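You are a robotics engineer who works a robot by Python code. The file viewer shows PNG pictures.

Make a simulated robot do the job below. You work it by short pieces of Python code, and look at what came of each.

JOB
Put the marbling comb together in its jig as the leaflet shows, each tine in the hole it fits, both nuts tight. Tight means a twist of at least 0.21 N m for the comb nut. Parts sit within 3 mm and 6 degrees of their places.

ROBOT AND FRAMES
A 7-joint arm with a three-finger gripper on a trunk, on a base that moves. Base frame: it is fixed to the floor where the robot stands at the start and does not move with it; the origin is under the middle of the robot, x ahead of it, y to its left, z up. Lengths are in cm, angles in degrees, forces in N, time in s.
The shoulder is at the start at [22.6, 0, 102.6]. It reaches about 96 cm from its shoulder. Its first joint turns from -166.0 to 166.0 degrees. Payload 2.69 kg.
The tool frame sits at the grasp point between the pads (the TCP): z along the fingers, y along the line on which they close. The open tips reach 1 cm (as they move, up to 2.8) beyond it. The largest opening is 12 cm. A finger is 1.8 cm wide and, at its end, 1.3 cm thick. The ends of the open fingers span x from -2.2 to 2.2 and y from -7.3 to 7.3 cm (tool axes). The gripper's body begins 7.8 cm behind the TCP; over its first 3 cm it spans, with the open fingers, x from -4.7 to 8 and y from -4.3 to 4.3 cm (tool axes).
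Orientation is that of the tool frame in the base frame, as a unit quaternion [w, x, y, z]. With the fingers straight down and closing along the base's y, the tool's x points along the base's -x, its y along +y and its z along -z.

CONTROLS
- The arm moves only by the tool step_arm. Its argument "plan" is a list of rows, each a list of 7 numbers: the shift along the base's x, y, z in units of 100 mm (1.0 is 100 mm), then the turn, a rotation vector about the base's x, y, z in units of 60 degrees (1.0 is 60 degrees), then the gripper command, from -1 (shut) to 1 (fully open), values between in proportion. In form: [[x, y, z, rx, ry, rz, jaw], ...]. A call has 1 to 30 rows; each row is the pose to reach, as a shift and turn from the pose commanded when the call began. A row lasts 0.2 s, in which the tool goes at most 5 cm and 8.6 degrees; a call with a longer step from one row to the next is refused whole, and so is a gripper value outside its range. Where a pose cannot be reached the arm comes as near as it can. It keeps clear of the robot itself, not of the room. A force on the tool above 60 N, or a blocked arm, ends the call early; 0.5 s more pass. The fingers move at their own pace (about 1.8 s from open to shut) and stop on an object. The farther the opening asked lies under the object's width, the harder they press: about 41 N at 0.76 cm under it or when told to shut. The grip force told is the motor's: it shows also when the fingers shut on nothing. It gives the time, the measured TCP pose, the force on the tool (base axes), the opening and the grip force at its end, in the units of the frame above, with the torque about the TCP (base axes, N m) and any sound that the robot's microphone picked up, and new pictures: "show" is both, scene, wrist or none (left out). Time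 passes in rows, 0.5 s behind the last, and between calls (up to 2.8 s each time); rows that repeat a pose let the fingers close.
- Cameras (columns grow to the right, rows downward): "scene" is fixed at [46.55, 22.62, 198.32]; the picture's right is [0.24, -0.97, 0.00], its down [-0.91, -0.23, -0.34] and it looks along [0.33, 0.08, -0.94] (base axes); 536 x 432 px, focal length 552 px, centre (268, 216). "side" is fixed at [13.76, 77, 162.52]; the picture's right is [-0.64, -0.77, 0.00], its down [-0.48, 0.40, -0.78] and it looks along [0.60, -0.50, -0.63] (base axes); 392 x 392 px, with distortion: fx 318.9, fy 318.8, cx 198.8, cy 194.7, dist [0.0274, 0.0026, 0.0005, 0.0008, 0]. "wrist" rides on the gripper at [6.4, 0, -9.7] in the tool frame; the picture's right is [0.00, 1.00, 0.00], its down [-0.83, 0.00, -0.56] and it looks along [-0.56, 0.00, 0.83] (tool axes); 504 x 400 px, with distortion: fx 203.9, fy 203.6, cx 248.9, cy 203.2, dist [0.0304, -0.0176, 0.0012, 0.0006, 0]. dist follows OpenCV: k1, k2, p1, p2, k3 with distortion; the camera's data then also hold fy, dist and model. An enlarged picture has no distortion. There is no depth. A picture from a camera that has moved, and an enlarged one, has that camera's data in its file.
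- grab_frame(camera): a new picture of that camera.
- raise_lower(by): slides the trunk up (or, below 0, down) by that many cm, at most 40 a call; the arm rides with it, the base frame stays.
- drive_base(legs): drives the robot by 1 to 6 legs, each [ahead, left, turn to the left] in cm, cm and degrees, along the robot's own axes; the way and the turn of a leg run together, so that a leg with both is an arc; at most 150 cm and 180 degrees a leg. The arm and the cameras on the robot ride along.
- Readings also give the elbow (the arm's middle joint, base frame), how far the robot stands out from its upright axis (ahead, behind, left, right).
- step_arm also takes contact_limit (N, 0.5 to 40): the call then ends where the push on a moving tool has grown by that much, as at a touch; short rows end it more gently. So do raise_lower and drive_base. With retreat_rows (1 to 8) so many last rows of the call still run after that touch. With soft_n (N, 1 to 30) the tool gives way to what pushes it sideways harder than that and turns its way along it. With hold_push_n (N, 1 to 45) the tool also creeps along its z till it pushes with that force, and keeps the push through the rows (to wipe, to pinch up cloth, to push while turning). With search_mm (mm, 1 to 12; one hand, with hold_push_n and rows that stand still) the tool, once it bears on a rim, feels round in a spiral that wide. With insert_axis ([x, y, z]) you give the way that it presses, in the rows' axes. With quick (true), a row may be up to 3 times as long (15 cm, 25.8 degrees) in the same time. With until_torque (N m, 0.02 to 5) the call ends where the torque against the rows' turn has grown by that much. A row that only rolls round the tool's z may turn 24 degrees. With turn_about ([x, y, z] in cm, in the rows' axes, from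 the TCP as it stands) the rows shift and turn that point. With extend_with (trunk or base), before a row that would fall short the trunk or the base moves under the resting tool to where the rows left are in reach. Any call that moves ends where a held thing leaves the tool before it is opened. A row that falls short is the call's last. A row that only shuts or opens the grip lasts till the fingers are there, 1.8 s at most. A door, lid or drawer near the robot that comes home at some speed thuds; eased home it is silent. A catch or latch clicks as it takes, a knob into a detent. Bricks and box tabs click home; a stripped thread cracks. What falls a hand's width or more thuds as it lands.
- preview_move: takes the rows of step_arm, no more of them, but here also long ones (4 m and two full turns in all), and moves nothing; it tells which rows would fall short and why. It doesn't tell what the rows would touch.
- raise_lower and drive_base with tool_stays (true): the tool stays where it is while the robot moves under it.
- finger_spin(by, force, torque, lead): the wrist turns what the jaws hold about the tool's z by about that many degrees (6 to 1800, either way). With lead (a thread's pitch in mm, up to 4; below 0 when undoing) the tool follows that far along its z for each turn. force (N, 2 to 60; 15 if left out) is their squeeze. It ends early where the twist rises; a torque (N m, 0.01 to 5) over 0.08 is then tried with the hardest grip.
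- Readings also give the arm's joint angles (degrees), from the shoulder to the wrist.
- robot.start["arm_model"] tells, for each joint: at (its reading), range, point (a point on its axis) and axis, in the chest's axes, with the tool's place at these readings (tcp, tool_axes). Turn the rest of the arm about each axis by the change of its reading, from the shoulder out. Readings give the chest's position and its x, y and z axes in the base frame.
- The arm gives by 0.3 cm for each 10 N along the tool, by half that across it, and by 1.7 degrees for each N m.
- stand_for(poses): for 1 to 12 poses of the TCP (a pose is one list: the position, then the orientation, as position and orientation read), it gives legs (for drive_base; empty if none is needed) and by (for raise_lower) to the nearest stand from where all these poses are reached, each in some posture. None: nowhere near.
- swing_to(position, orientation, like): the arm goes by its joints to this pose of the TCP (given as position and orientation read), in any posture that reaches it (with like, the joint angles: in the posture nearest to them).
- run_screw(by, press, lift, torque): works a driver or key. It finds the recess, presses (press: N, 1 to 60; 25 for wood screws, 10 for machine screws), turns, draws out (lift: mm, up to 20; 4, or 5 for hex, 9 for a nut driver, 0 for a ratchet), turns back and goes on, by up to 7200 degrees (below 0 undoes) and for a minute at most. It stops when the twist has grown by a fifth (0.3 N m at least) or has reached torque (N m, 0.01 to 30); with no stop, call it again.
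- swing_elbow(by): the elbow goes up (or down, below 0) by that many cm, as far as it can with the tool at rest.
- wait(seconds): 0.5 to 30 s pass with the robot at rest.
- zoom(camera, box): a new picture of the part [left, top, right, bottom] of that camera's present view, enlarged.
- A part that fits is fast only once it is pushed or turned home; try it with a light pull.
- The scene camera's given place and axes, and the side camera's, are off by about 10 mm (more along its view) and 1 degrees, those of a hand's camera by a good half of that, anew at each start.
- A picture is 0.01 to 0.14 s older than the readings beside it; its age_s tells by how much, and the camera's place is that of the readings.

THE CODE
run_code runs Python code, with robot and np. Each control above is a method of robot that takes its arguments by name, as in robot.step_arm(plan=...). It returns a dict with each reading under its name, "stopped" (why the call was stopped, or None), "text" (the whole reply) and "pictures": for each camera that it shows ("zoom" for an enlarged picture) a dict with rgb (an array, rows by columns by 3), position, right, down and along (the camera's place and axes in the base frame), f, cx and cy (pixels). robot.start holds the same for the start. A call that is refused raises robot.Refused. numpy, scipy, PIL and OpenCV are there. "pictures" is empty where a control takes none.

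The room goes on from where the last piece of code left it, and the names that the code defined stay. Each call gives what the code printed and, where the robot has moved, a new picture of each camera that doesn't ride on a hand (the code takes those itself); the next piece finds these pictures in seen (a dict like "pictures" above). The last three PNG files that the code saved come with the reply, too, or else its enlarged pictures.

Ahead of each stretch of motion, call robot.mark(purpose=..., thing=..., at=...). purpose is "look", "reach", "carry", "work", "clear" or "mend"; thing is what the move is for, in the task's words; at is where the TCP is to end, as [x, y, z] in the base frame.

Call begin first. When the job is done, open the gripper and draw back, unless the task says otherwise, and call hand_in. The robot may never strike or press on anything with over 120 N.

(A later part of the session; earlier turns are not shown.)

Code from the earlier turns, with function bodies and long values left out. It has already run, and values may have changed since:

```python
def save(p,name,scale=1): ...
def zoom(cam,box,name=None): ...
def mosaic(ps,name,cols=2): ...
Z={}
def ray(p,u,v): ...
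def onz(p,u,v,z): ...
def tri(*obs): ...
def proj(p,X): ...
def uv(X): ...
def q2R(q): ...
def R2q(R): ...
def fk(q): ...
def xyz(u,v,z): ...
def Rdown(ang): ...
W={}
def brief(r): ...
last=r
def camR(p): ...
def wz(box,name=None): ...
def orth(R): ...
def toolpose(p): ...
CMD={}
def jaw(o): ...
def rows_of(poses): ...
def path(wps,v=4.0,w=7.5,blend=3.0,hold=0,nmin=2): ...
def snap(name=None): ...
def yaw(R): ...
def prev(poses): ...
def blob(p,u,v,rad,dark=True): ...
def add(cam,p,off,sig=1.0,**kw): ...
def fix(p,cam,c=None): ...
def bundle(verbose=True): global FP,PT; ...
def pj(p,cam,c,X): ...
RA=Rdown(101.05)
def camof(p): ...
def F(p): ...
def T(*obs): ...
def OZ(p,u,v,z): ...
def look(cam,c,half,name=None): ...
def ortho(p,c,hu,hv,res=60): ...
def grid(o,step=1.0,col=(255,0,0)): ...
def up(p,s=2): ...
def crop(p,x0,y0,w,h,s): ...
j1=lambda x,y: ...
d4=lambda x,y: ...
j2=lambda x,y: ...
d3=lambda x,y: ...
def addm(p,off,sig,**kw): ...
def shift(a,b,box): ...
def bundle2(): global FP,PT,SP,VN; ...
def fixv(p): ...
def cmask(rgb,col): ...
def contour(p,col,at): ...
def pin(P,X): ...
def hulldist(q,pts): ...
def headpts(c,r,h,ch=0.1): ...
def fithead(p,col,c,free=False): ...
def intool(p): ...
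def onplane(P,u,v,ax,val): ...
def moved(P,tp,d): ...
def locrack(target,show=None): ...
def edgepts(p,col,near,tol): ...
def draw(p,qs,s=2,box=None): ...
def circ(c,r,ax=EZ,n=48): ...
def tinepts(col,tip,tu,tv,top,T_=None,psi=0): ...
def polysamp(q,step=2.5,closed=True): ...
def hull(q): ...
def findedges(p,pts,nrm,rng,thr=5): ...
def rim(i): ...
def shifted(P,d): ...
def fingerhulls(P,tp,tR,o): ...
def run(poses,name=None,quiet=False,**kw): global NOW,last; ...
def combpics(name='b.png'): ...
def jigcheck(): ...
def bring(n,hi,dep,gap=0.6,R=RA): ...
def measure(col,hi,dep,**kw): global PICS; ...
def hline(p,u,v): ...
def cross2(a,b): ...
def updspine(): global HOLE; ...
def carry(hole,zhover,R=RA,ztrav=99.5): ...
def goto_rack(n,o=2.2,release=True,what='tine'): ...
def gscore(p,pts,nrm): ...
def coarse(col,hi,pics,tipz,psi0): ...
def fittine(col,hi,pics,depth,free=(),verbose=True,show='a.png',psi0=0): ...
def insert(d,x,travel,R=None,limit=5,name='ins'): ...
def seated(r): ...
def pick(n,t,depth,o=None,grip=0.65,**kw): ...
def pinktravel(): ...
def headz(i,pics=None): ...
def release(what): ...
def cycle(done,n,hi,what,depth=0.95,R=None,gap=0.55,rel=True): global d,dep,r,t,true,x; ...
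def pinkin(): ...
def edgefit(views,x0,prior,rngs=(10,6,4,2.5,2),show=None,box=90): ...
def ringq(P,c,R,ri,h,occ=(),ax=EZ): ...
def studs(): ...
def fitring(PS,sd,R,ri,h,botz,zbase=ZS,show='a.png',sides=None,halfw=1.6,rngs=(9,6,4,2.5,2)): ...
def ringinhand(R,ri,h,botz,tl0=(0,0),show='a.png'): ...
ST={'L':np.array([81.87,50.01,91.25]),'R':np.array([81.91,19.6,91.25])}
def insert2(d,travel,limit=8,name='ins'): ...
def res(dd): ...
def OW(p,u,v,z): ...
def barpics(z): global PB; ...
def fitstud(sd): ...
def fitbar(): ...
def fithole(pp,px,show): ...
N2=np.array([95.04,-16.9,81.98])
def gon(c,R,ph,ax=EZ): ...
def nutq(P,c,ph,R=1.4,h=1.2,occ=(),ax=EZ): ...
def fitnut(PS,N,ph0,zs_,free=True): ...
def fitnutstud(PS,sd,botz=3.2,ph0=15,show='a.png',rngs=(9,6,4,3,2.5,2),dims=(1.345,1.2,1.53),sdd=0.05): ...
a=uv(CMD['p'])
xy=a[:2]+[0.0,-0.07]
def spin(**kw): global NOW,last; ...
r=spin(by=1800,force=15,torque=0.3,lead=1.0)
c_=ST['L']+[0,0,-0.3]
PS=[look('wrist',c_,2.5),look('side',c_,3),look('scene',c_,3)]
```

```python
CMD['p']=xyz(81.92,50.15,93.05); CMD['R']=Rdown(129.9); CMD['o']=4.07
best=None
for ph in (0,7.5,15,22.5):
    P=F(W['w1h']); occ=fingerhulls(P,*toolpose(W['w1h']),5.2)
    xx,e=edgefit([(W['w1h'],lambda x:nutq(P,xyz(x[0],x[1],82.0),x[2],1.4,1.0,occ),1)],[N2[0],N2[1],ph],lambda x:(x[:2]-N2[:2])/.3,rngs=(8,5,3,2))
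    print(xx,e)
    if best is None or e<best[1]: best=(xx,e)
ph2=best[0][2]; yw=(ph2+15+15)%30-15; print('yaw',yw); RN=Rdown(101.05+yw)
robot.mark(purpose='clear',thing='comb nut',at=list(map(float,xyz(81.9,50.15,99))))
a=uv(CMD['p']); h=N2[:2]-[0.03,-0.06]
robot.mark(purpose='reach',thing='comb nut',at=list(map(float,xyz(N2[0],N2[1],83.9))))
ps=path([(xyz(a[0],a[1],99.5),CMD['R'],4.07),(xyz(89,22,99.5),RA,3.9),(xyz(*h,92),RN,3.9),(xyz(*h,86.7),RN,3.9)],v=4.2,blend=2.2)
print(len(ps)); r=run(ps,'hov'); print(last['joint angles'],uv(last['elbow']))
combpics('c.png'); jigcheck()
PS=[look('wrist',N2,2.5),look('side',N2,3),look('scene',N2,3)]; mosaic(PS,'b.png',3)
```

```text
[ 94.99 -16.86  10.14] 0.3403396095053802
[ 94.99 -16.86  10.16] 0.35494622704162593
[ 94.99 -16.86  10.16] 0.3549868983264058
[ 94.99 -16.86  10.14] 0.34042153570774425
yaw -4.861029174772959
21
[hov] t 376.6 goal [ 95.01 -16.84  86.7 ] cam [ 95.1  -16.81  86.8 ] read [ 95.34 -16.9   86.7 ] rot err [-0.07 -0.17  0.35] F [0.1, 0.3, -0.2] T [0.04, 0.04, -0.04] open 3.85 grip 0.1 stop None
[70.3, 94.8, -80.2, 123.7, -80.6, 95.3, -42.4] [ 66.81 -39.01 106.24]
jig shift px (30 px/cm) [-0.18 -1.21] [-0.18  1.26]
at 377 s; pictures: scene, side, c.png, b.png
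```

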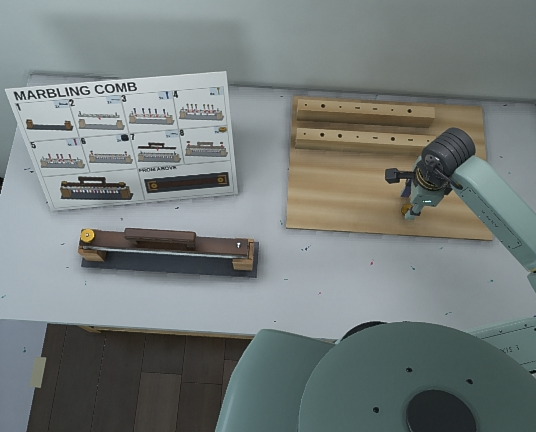

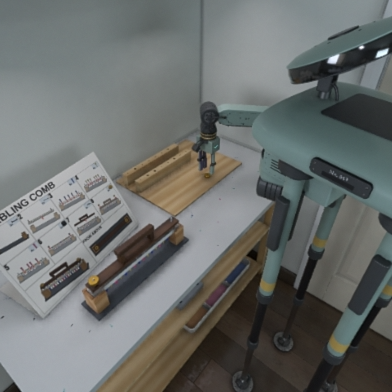

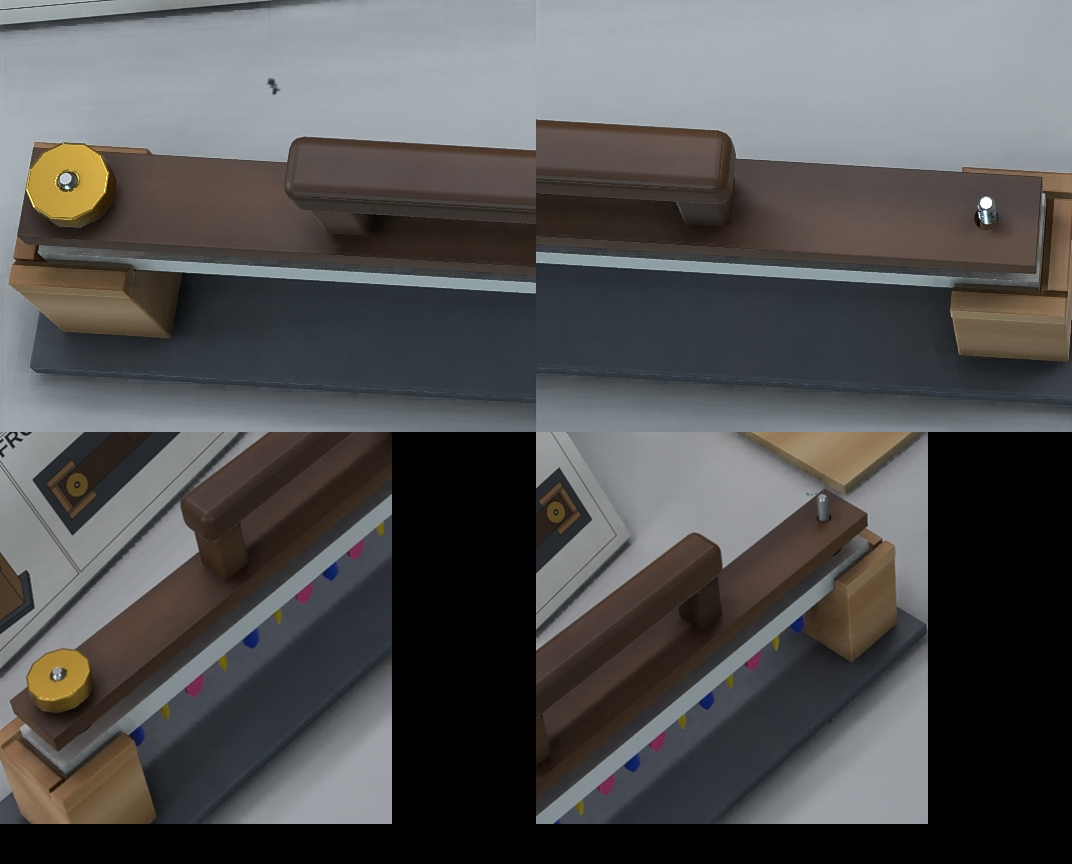

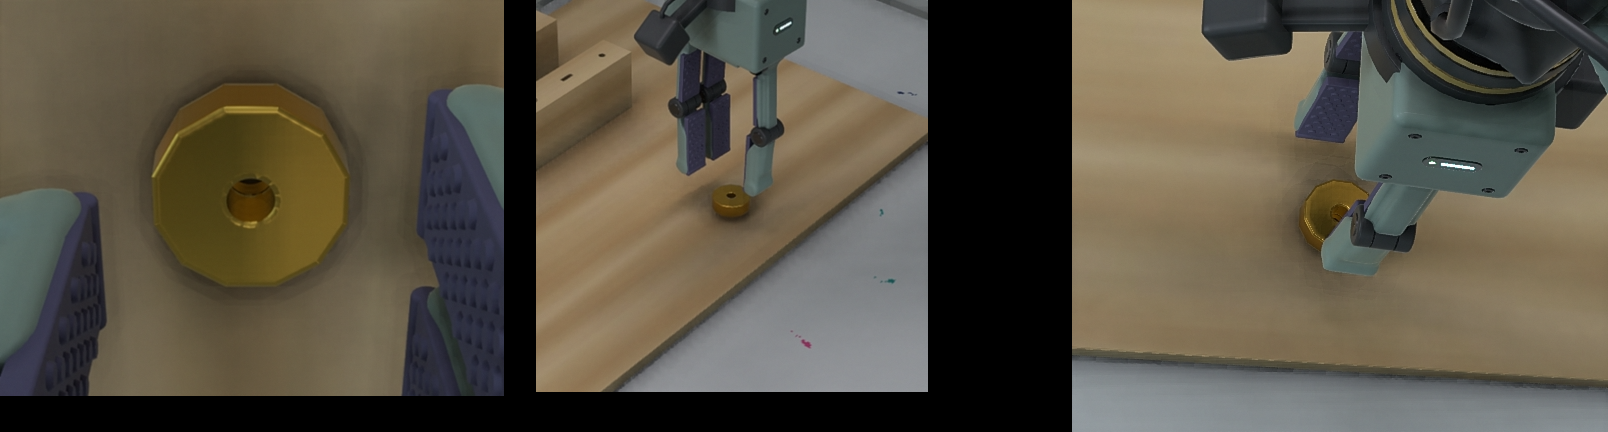

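```python
def nutseat(sd,show):
    pp=(Z['c1'],Z['c3']) if sd=='L' else (Z['c2'],Z['c4']); best=None
    for ph in (0,10,20):
        xx,e=edgefit([(p,(lambda P:lambda x:nutq(P,xyz(*x[:3]),x[3],1.4,1.0))(F(p)),.5) for p in pp],[*ST[sd][:2],91.08,ph],lambda x:0*x[:1],rngs=(6,4,4))
        if best is None or e<best[1]: best=(xx,e)
    xx,e=edgefit([(p,(lambda P:lambda x:nutq(P,xyz(*x[:3]),x[3],1.4,1.0))(F(p)),.5) for p in pp],best[0],lambda x:0*x[:1],rngs=(4,),show=show)
    print(sd,'nut top',xx,e); return xx
nutseat('L',None)
Pw,Psd,Psc=F(PS[0]),F(PS[1]),F(Z['s4']); x0=np.array([95.02,-16.88,82.0,10.1,0,0,0])
xn,e=edgefit([(PS[0],lambda x:nutq(shifted(Pw,x[4:7]),xyz(*x[:3]),x[3],1.4,1.0),1),(PS[1],lambda x:nutq(Psd,xyz(*x[:3]),x[3],1.4,1.0),.5),(Z['s4'],lambda x:nutq(Psc,xyz(*x[:3]),x[3],1.4,1.0),.5)],x0,lambda x:np.tile(x[4:7]/[.2,.2,.1],3),rngs=(10,6,4,2.5,2),show='c.png',box=110)
off=uv(NOW[0])+xn[4:7]-uv(CMD['p']); print(xn,e,'off',off); assert e<0.6 and np.abs(off).max()<0.35
off=0.6*off+0.4*np.array([0.03,-0.06,0.05]); tg=np.array([xn[0],xn[1],83.92])-off
ps=path([(xyz(*tg[:2],tg[2]+1.3),RN,3.9),(xyz(*tg),RN,3.9)],v=1.8,blend=0.8,hold=1)
r=run(ps+[(ps[-1][0],RN,2.1)],'grip'); assert 2.5<r['opening']<2.95
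x_=fitstud('R'); print(x_); ST['R']=np.r_[x_[:2],91.27]
robot.mark(purpose='carry',thing='comb nut',at=list(map(float,xyz(*ST['R'][:2],93.5))))
a=uv(CMD['p']); h=ST['R'][:2]-[0.03,-0.17]
r=run(path([(xyz(a[0],a[1],89),RN,None),(xyz(85,10,97.5),RA,None),(xyz(*h,97.5),RA,None),(xyz(*h,95.0),RA,None)],v=4.2,blend=2.0),'over')
c_=ST['R']+[0,0,0.5]; PS=[look('wrist',c_,2.5),look('side',c_,3),look('scene',c_,3)]; mosaic(PS,'b.png',3)
d,x,true=fitnutstud(PS[:2],'R',botz=3.0,dims=(1.4,1.0,1.6),sdd=0.01)
```

```text
L nut top [81.93 50.03 91.13 15.3 ] 0.5409678452295876
[ 95.06 -16.91  82.03  10.32   0.05   0.01  -0.01] 0.5987127900183495 off [0.14 0.04 0.09]
[grip] t 378.8 goal [ 94.97 -16.91  83.84] cam [ 95.16 -17.07  84.06] read [ 95.2  -17.11  84.01] rot err [ 0.04 -0.22  0.29] F [0.0, 0.5, 0.0] T [0.01, -0.01, 0.03] open 2.71 grip 23.8 stop None
    ['mean force: [0.04, -0.09, 0.0]']
[81.96 19.62 91.28]
[over] t 381.9 goal [81.93 19.79 95.  ] cam [81.92 19.74 95.06] read [82.22 19.73 95.01] rot err [ 0.13 -0.28  0.24] F [1.2, -0.3, -1.2] T [-0.01, 0.02, 0.01] open 2.71 grip 24.1 stop None
nut bottom - stud top [0.03 0.28 0.76] tilt [-0.24  0.96] cam err [ 0.07  0.03 -0.02] true-cmd [ 0.05 -0.02  0.04] bottom in tool [ 0.13 -0.01  3.01] rest [15.29 -0.09  0.04 89.73  0.34  1.4   0.99  1.62] res 0.3
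at 382 s; pictures: scene, side, c.png, b.png, a.png
```

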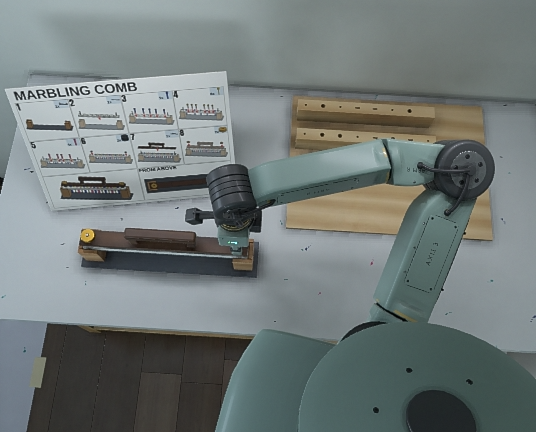

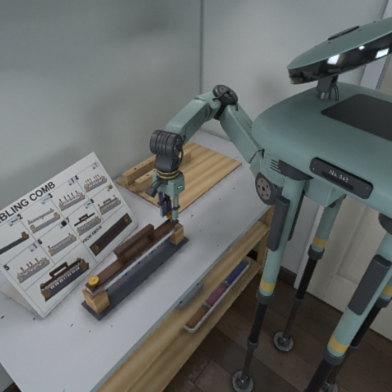

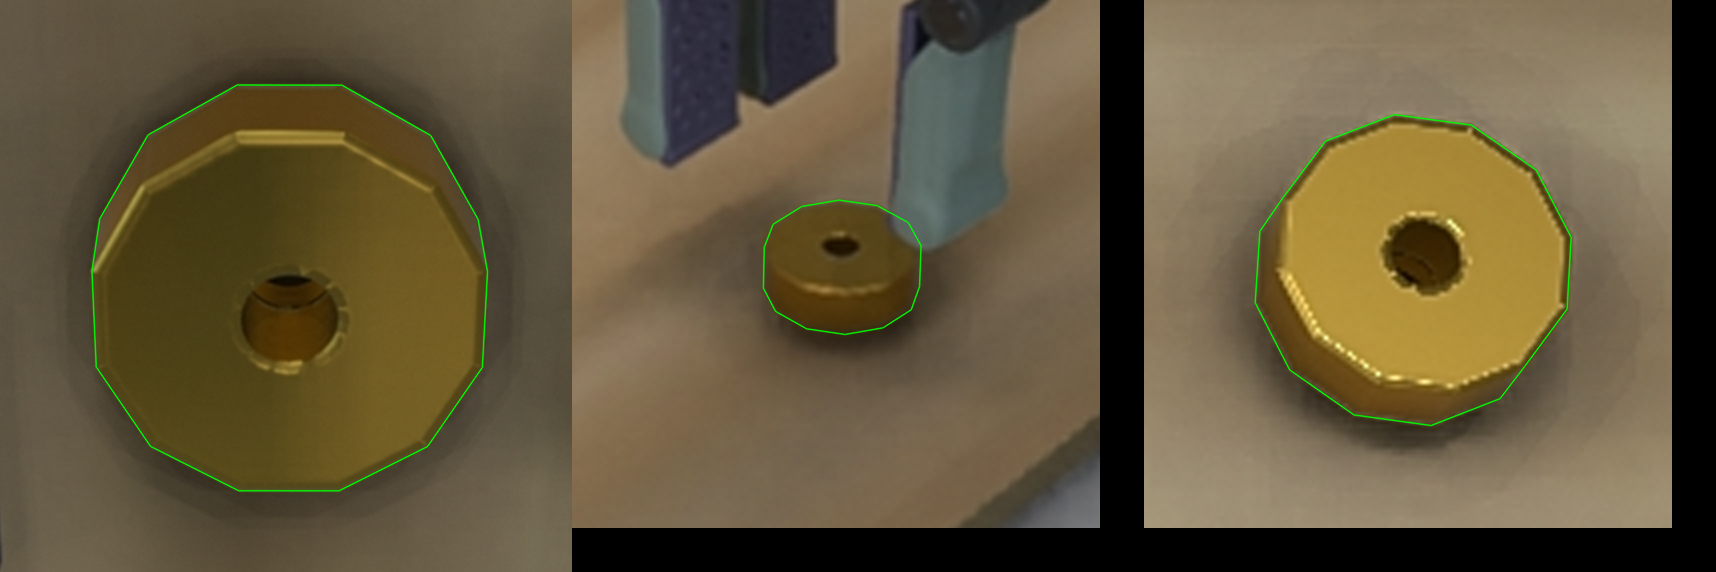

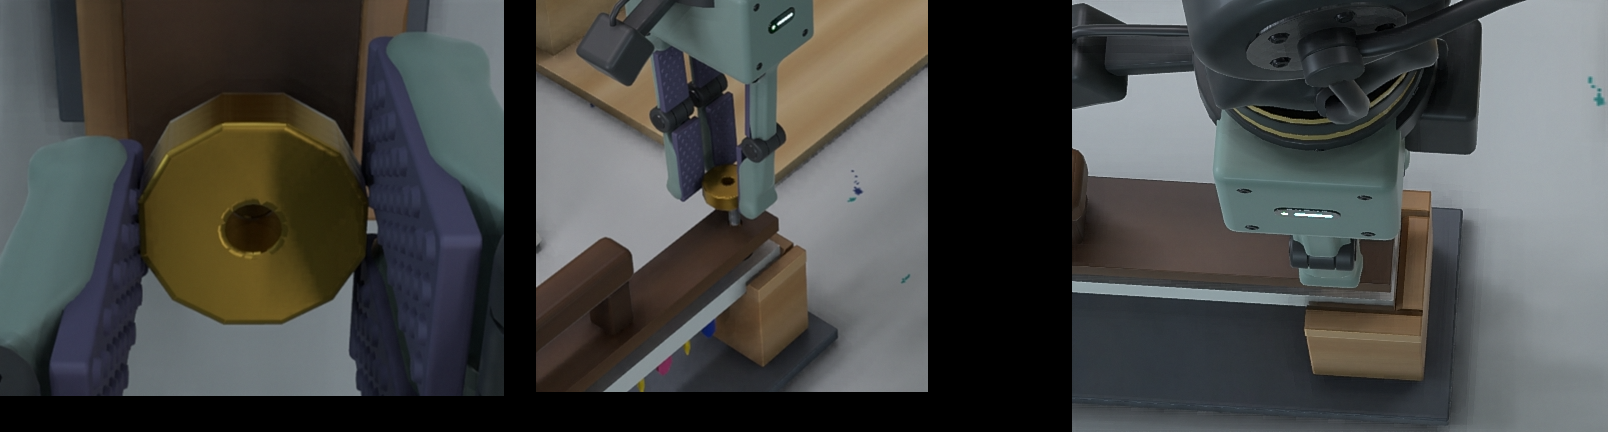

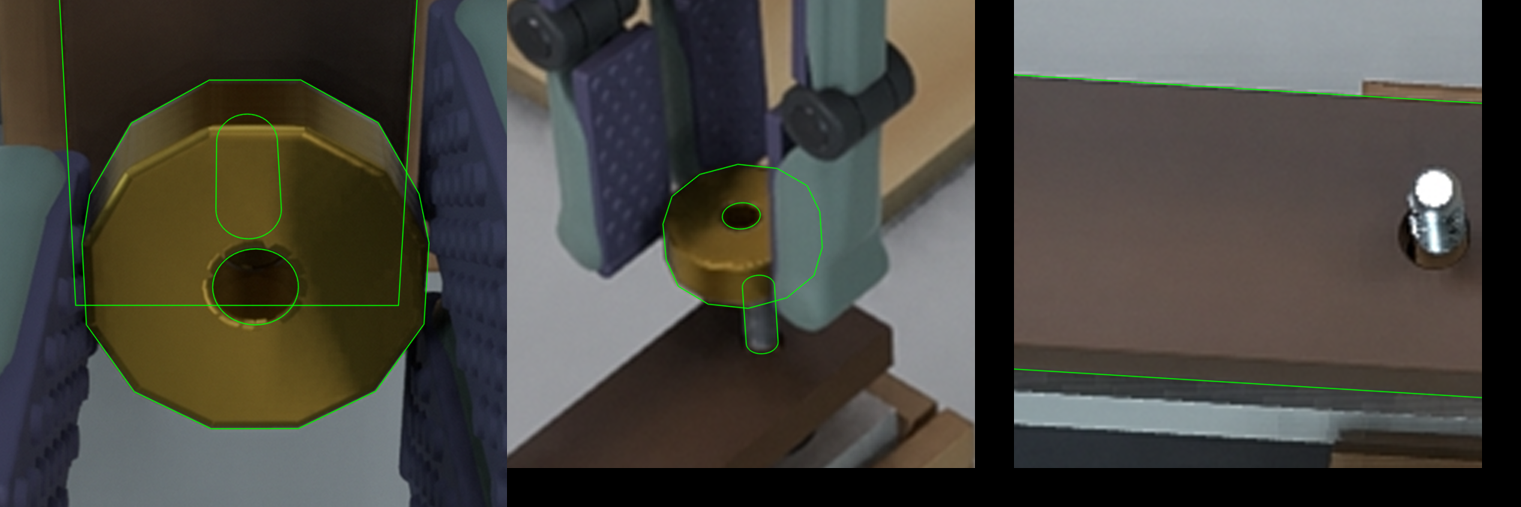

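```python
a=uv(CMD['p']); xy=a[:2]+[-0.03,-0.25]
r=run([(xyz(*xy,a[2]-z),RA,CMD['o']) for z in (0.05,0.2,0.4,0.65,0.9,1.15,1.35,1.5,1.65,1.8,1.95)],'ins',contact_limit=4.5)
c_=ST['R']+[0,0,0.0]; PS=[look('wrist',c_,2.5),look('side',c_,3)]; mosaic(PS,'b.png',3)
d,x,true=fitnutstud(PS[:2],'R',botz=3.0,dims=(1.4,1.0,1.62),sdd=0.005)
```

```text
[ins] t 384.5 goal [81.9  19.54 93.05] cam [81.94 19.43 93.57] read [82.09 19.4  93.51] rot err [ 0.07 -0.15  0.39] F [-0.2, 1.2, -0.1] T [0.02, 0.04, 0.0] open 2.71 grip 24.7 stop stopped in row 11: the force on the tool changed by as much 
nut bottom - stud top [-0.02 -0.06 -0.74] tilt [-0.15  1.04] cam err [0.01 0.04 0.05] true-cmd [ 0.04 -0.07  0.11] bottom in tool [ 0.09 -0.    3.09] rest [15.41 -0.08  0.03 89.72  0.33  1.41  1.    1.62] res 0.36
at 385 s; pictures: scene, side, b.png, a.png
```

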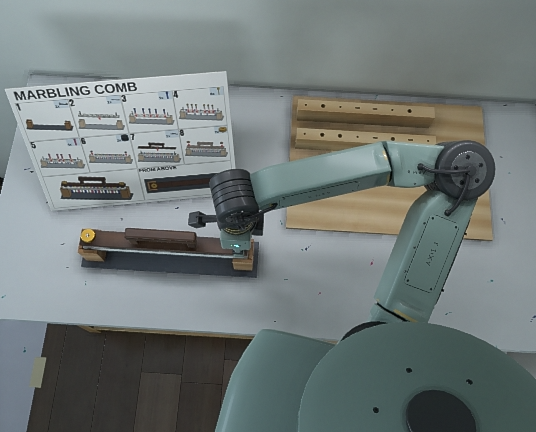

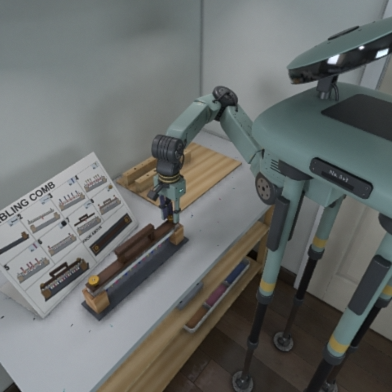

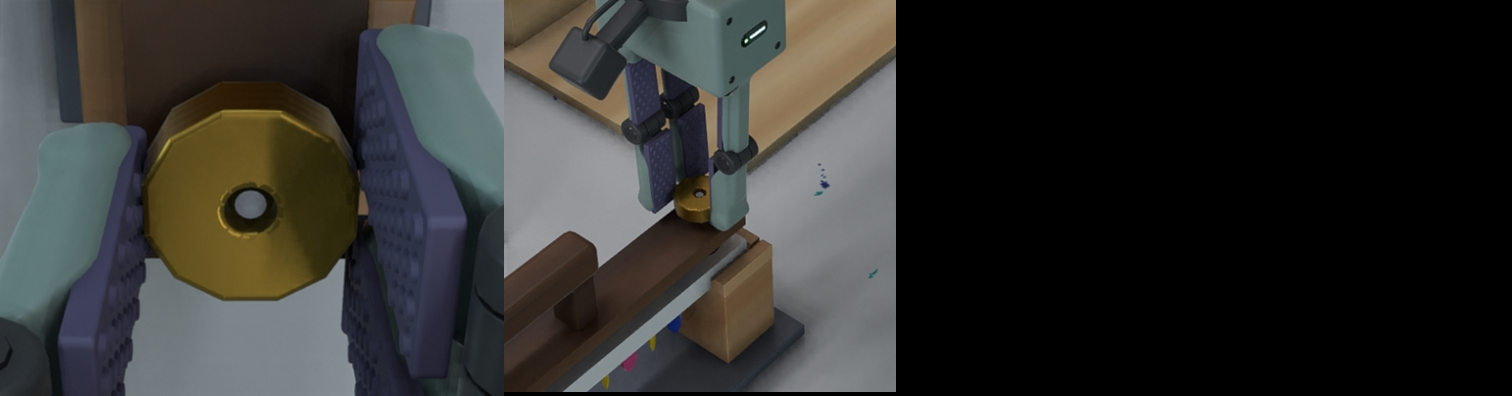

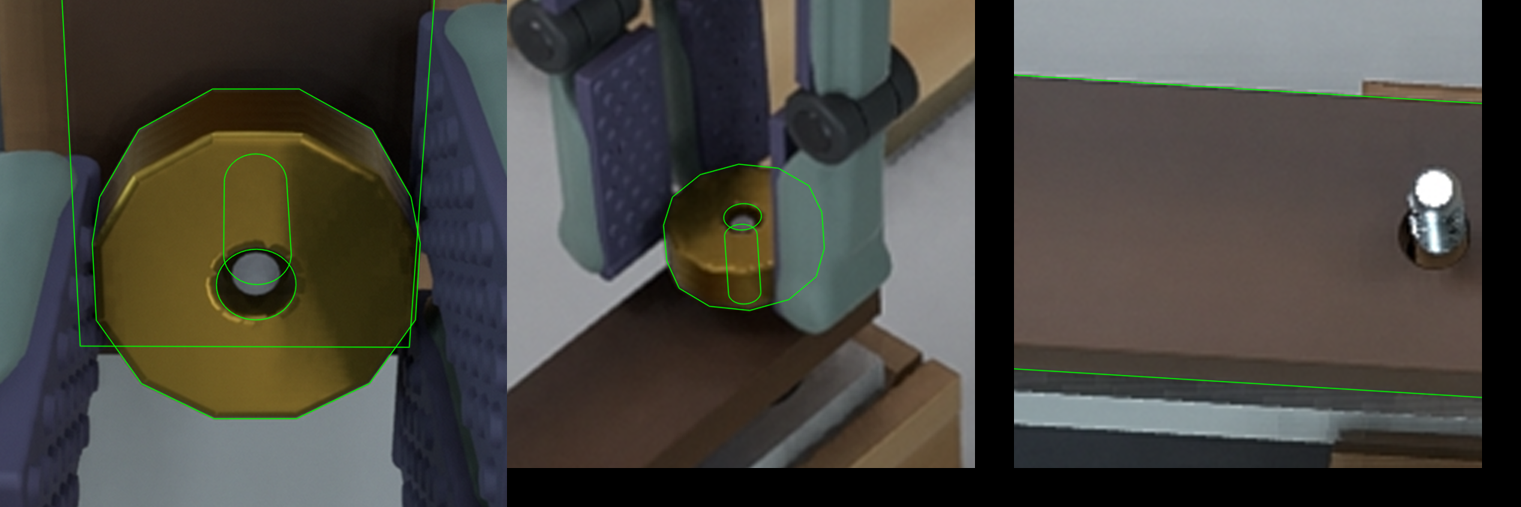

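```python
robot.mark(purpose='work',thing='comb nut',at=list(map(float,xyz(*ST['R'][:2],93.1))))
a=uv(CMD['p'])
r=run([(CMD['p'],RA,3.4),(xyz(a[0],a[1]+0.13,a[2]),RA,3.4)],'ctr')
r=spin(by=1800,force=15,torque=0.3,lead=1.0)
c_=ST['R']+[0,0,-0.3]; PS=[look('wrist',c_,2.5),look('side',c_,3),look('scene',c_,3)]; mosaic(PS,'b.png',3)
```

```text
[ctr] t 385.4 goal [81.9  19.67 93.5 ] cam [82.07 19.51 93.48] read [82.2  19.52 93.53] rot err [ 0.16 -0.17  0.25] F [-0.7, 1.2, -0.5] T [0.0, 0.01, 0.03] open 3.38 grip 0.0 stop None
time: 454.2
position: [76.83, 35.0, 93.27]
orientation: [0.001, 0.942, -0.335, 0.001]
contact_force: [0.7, -0.9, 0.3]
mean force: [-0.14, 0.0, 0.04]
ft_torque: [-0.02, -0.01, -0.01]
opening: 4.08
grasp_force: 0.0
joint angles: [18.9, 123.8, -78.1, 130.7, -56.9, 76.8, 150.2]
elbow: [86.92, 1.08, 123.2]
trunk travel left (down, up): [-60.4, 0.9]
robot x, y, heading: [35.06, 7.78, -0.3]
stands out: [59.3, 30.6, 32.7, 30.6]
chest position: [47.69, 7.52, 102.78]
chest axes: [[1.0, -0.0066, 0.0], [0.0066, 1.0, 0.0], [0.0, 0.0, 1.0]]
fingers rolled: 1220.0
strokes: 8
cam [82.04 19.81 93.15] yaw -38.87372844097898
at 454 s; pictures: scene, side, b.png
```

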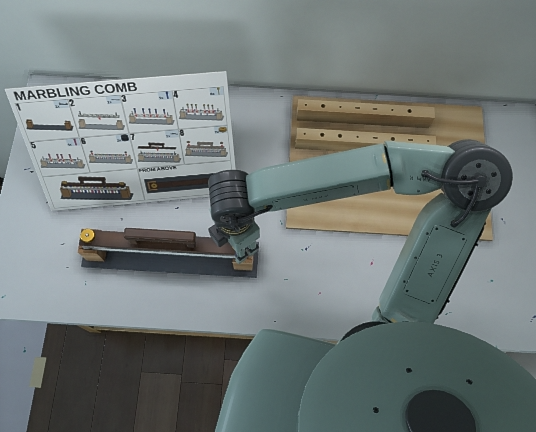

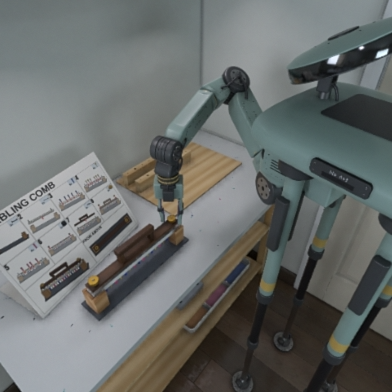

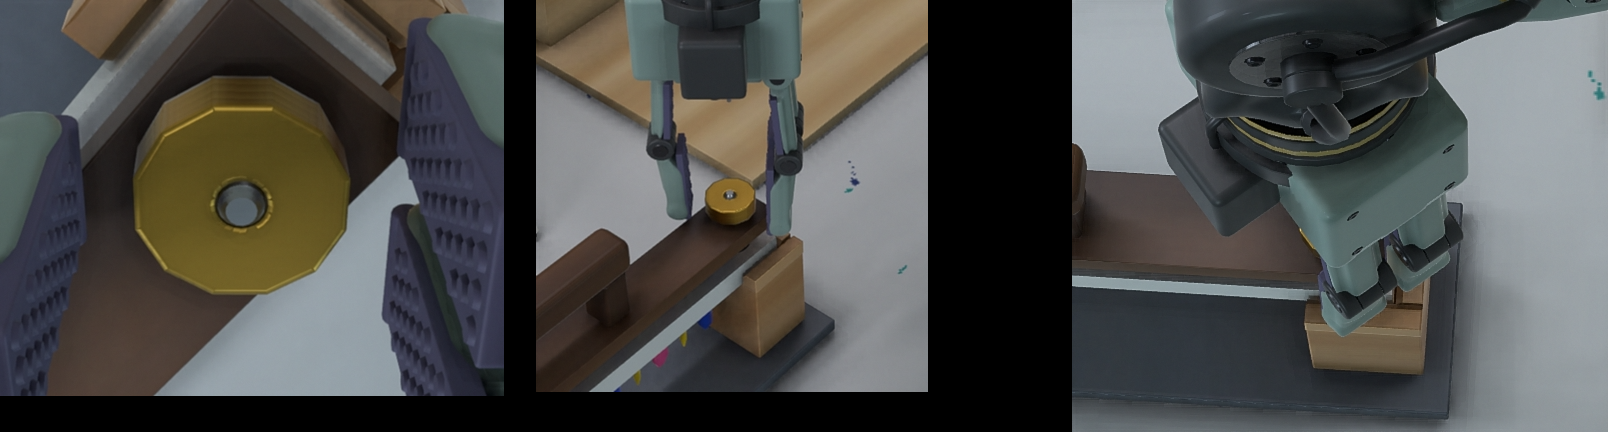

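```python
r=spin(by=1800,force=15,torque=0.3,lead=1.0)
c_=ST['R']+[0,0,-0.3]; PS=[look('wrist',c_,2.5),look('side',c_,3),look('scene',c_,3)]; mosaic(PS,'b.png',3)
```

```text
time: 485.1
position: [76.76, 35.07, 93.16]
orientation: [-0.002, 0.405, 0.914, 0.0]
contact_force: [0.0, 0.6, -0.1]
mean force: [0.03, -0.12, -0.11]
ft_torque: [0.0, 0.0, 0.0]
opening: 4.08
grasp_force: 0.0
joint angles: [11.4, 98.5, -68.7, 130.8, -69.3, 100.0, -9.7]
elbow: [92.99, 3.45, 109.17]
trunk travel left (down, up): [-60.4, 0.9]
robot x, y, heading: [35.06, 7.78, -0.3]
stands out: [65.3, 30.6, 34.8, 30.6]
chest position: [47.69, 7.52, 102.78]
chest axes: [[1.0, -0.0066, 0.0], [0.0066, 1.0, 0.0], [0.0, 0.0, 1.0]]
fingers rolled: 233.0
strokes: 4
stopped: the twist at the wrist rose to the torque asked for
cam [82.   19.61 93.2 ] yaw 132.48741638923215
at 485 s; pictures: scene, side, b.png
```

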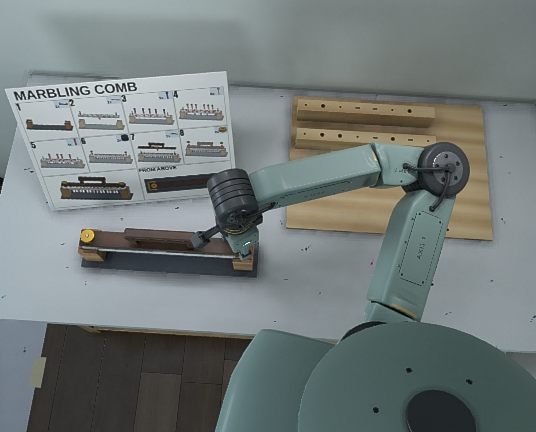

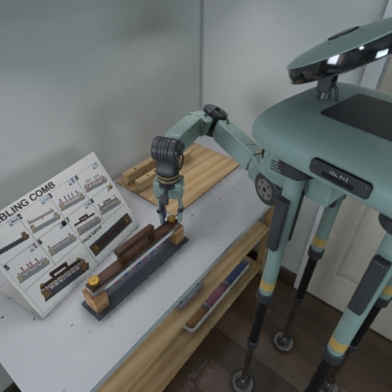

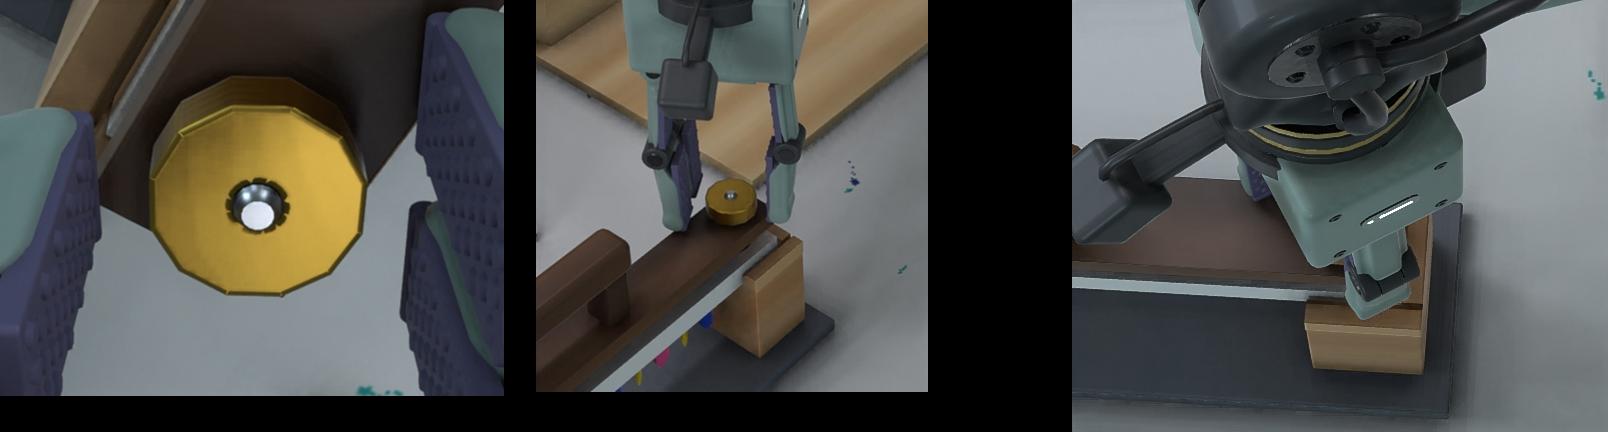

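```python
CMD['p']=xyz(81.97,19.7,93.15); CMD['R']=Rdown(132.4); CMD['o']=4.08
robot.mark(purpose='clear',thing='marbling comb',at=list(map(float,xyz(92,2,103))))
r=run(path([(xyz(81.97,19.7,100),CMD['R'],4.08),(xyz(92,2,103),CMD['R'],12)],v=4.0,blend=2.2),'end')
combpics('c.png'); jigcheck()
xl=nutseat('L',None); xr=nutseat('R',None)
mosaic([zoom('scene',[70,205,270,300]),zoom('side',[75,210,195,330]),zoom('scene',[275,85,505,250]),zoom('side',[0,110,260,370])],'b.png')
```

```text
[end] t 487.5 goal [ 92.   2. 103.] cam [ 91.67   1.87 103.04] read [ 91.97   1.88 103.09] rot err [-0.12  0.47  0.06] F [0.6, -0.4, -0.3] T [-0.02, 0.0, 0.0] open 12.01 grip 0.1 stop None
jig shift px (30 px/cm) [-0.04  0.13] [0.36 3.14]
L nut top [81.83 50.04 91.13 15.45] 0.5819797966222517
R nut top [81.93 19.62 91.12 13.63] 0.5971396422951458
at 488 s; pictures: scene, side, c.png, b.png
```

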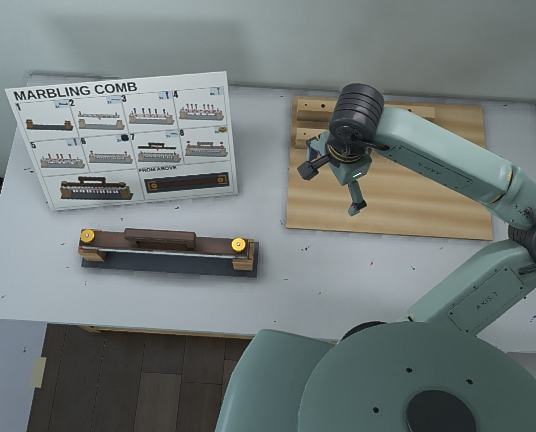

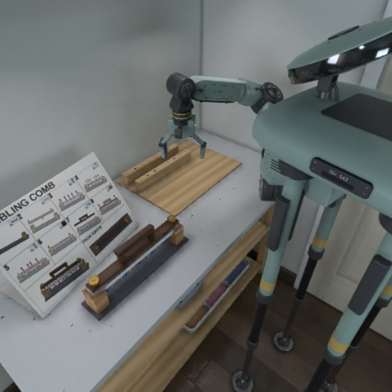

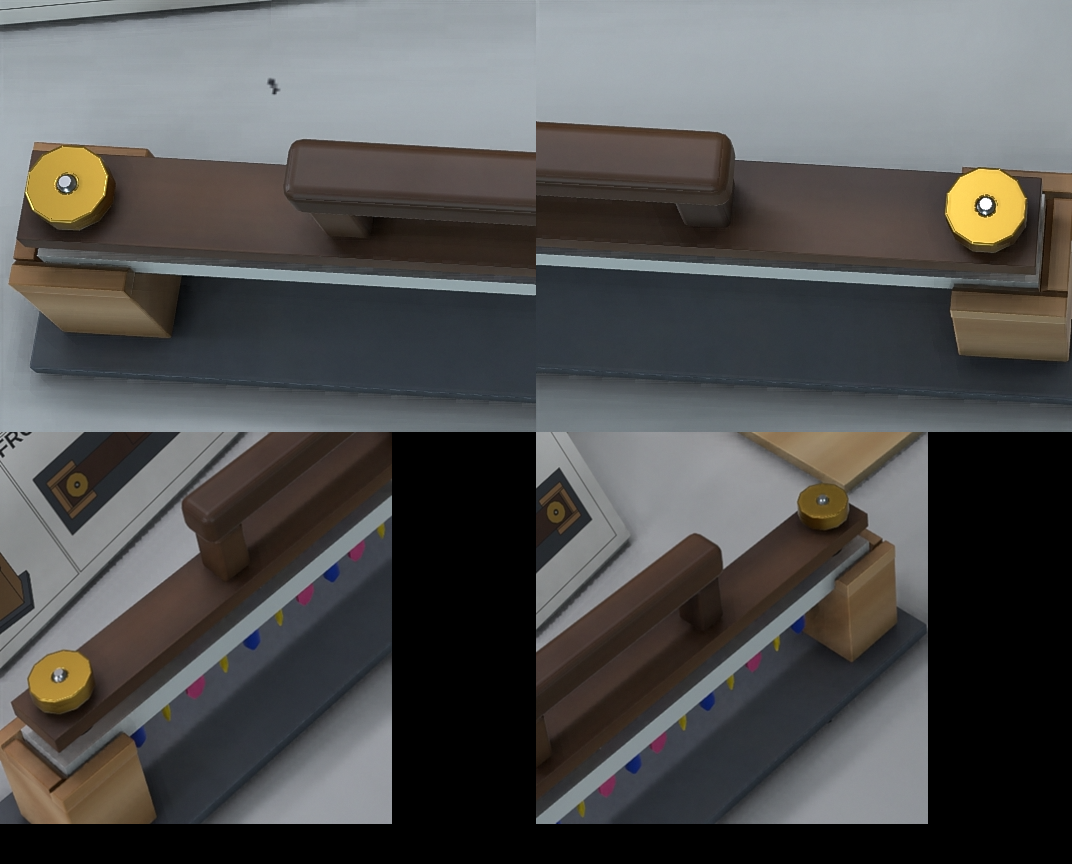

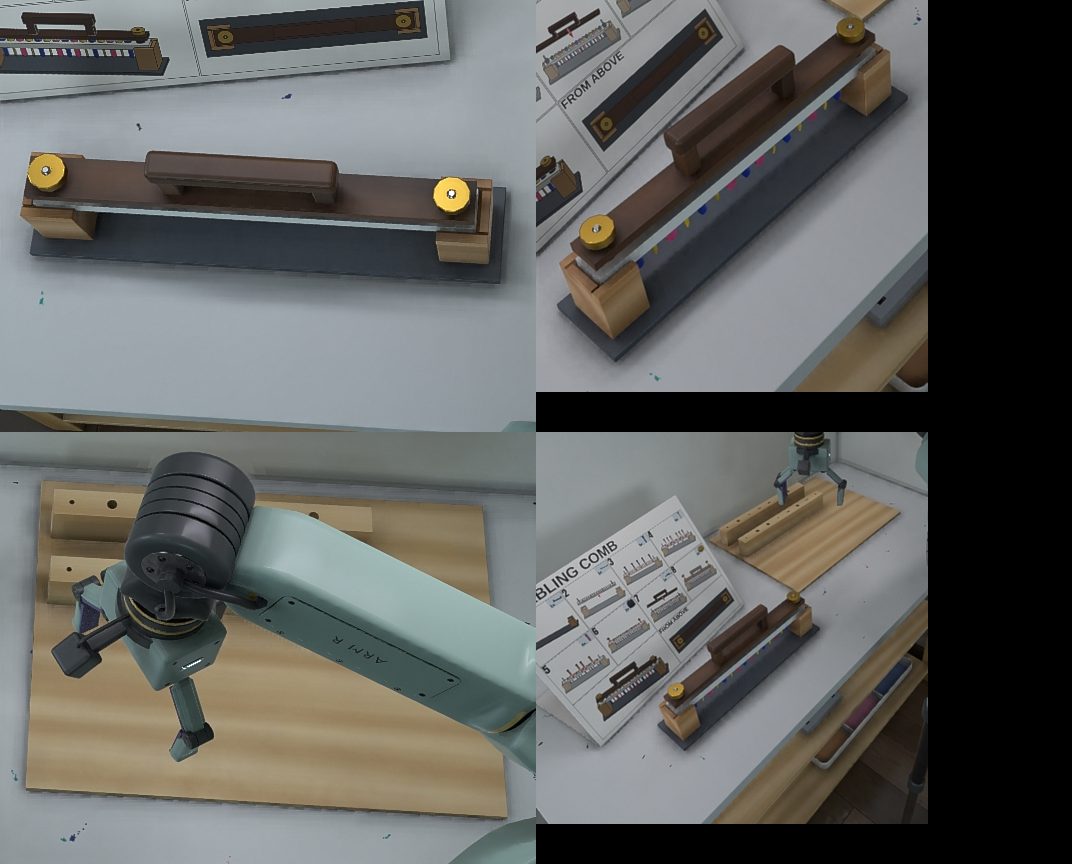

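Request:
hand_in()

```text
Handed in.
```

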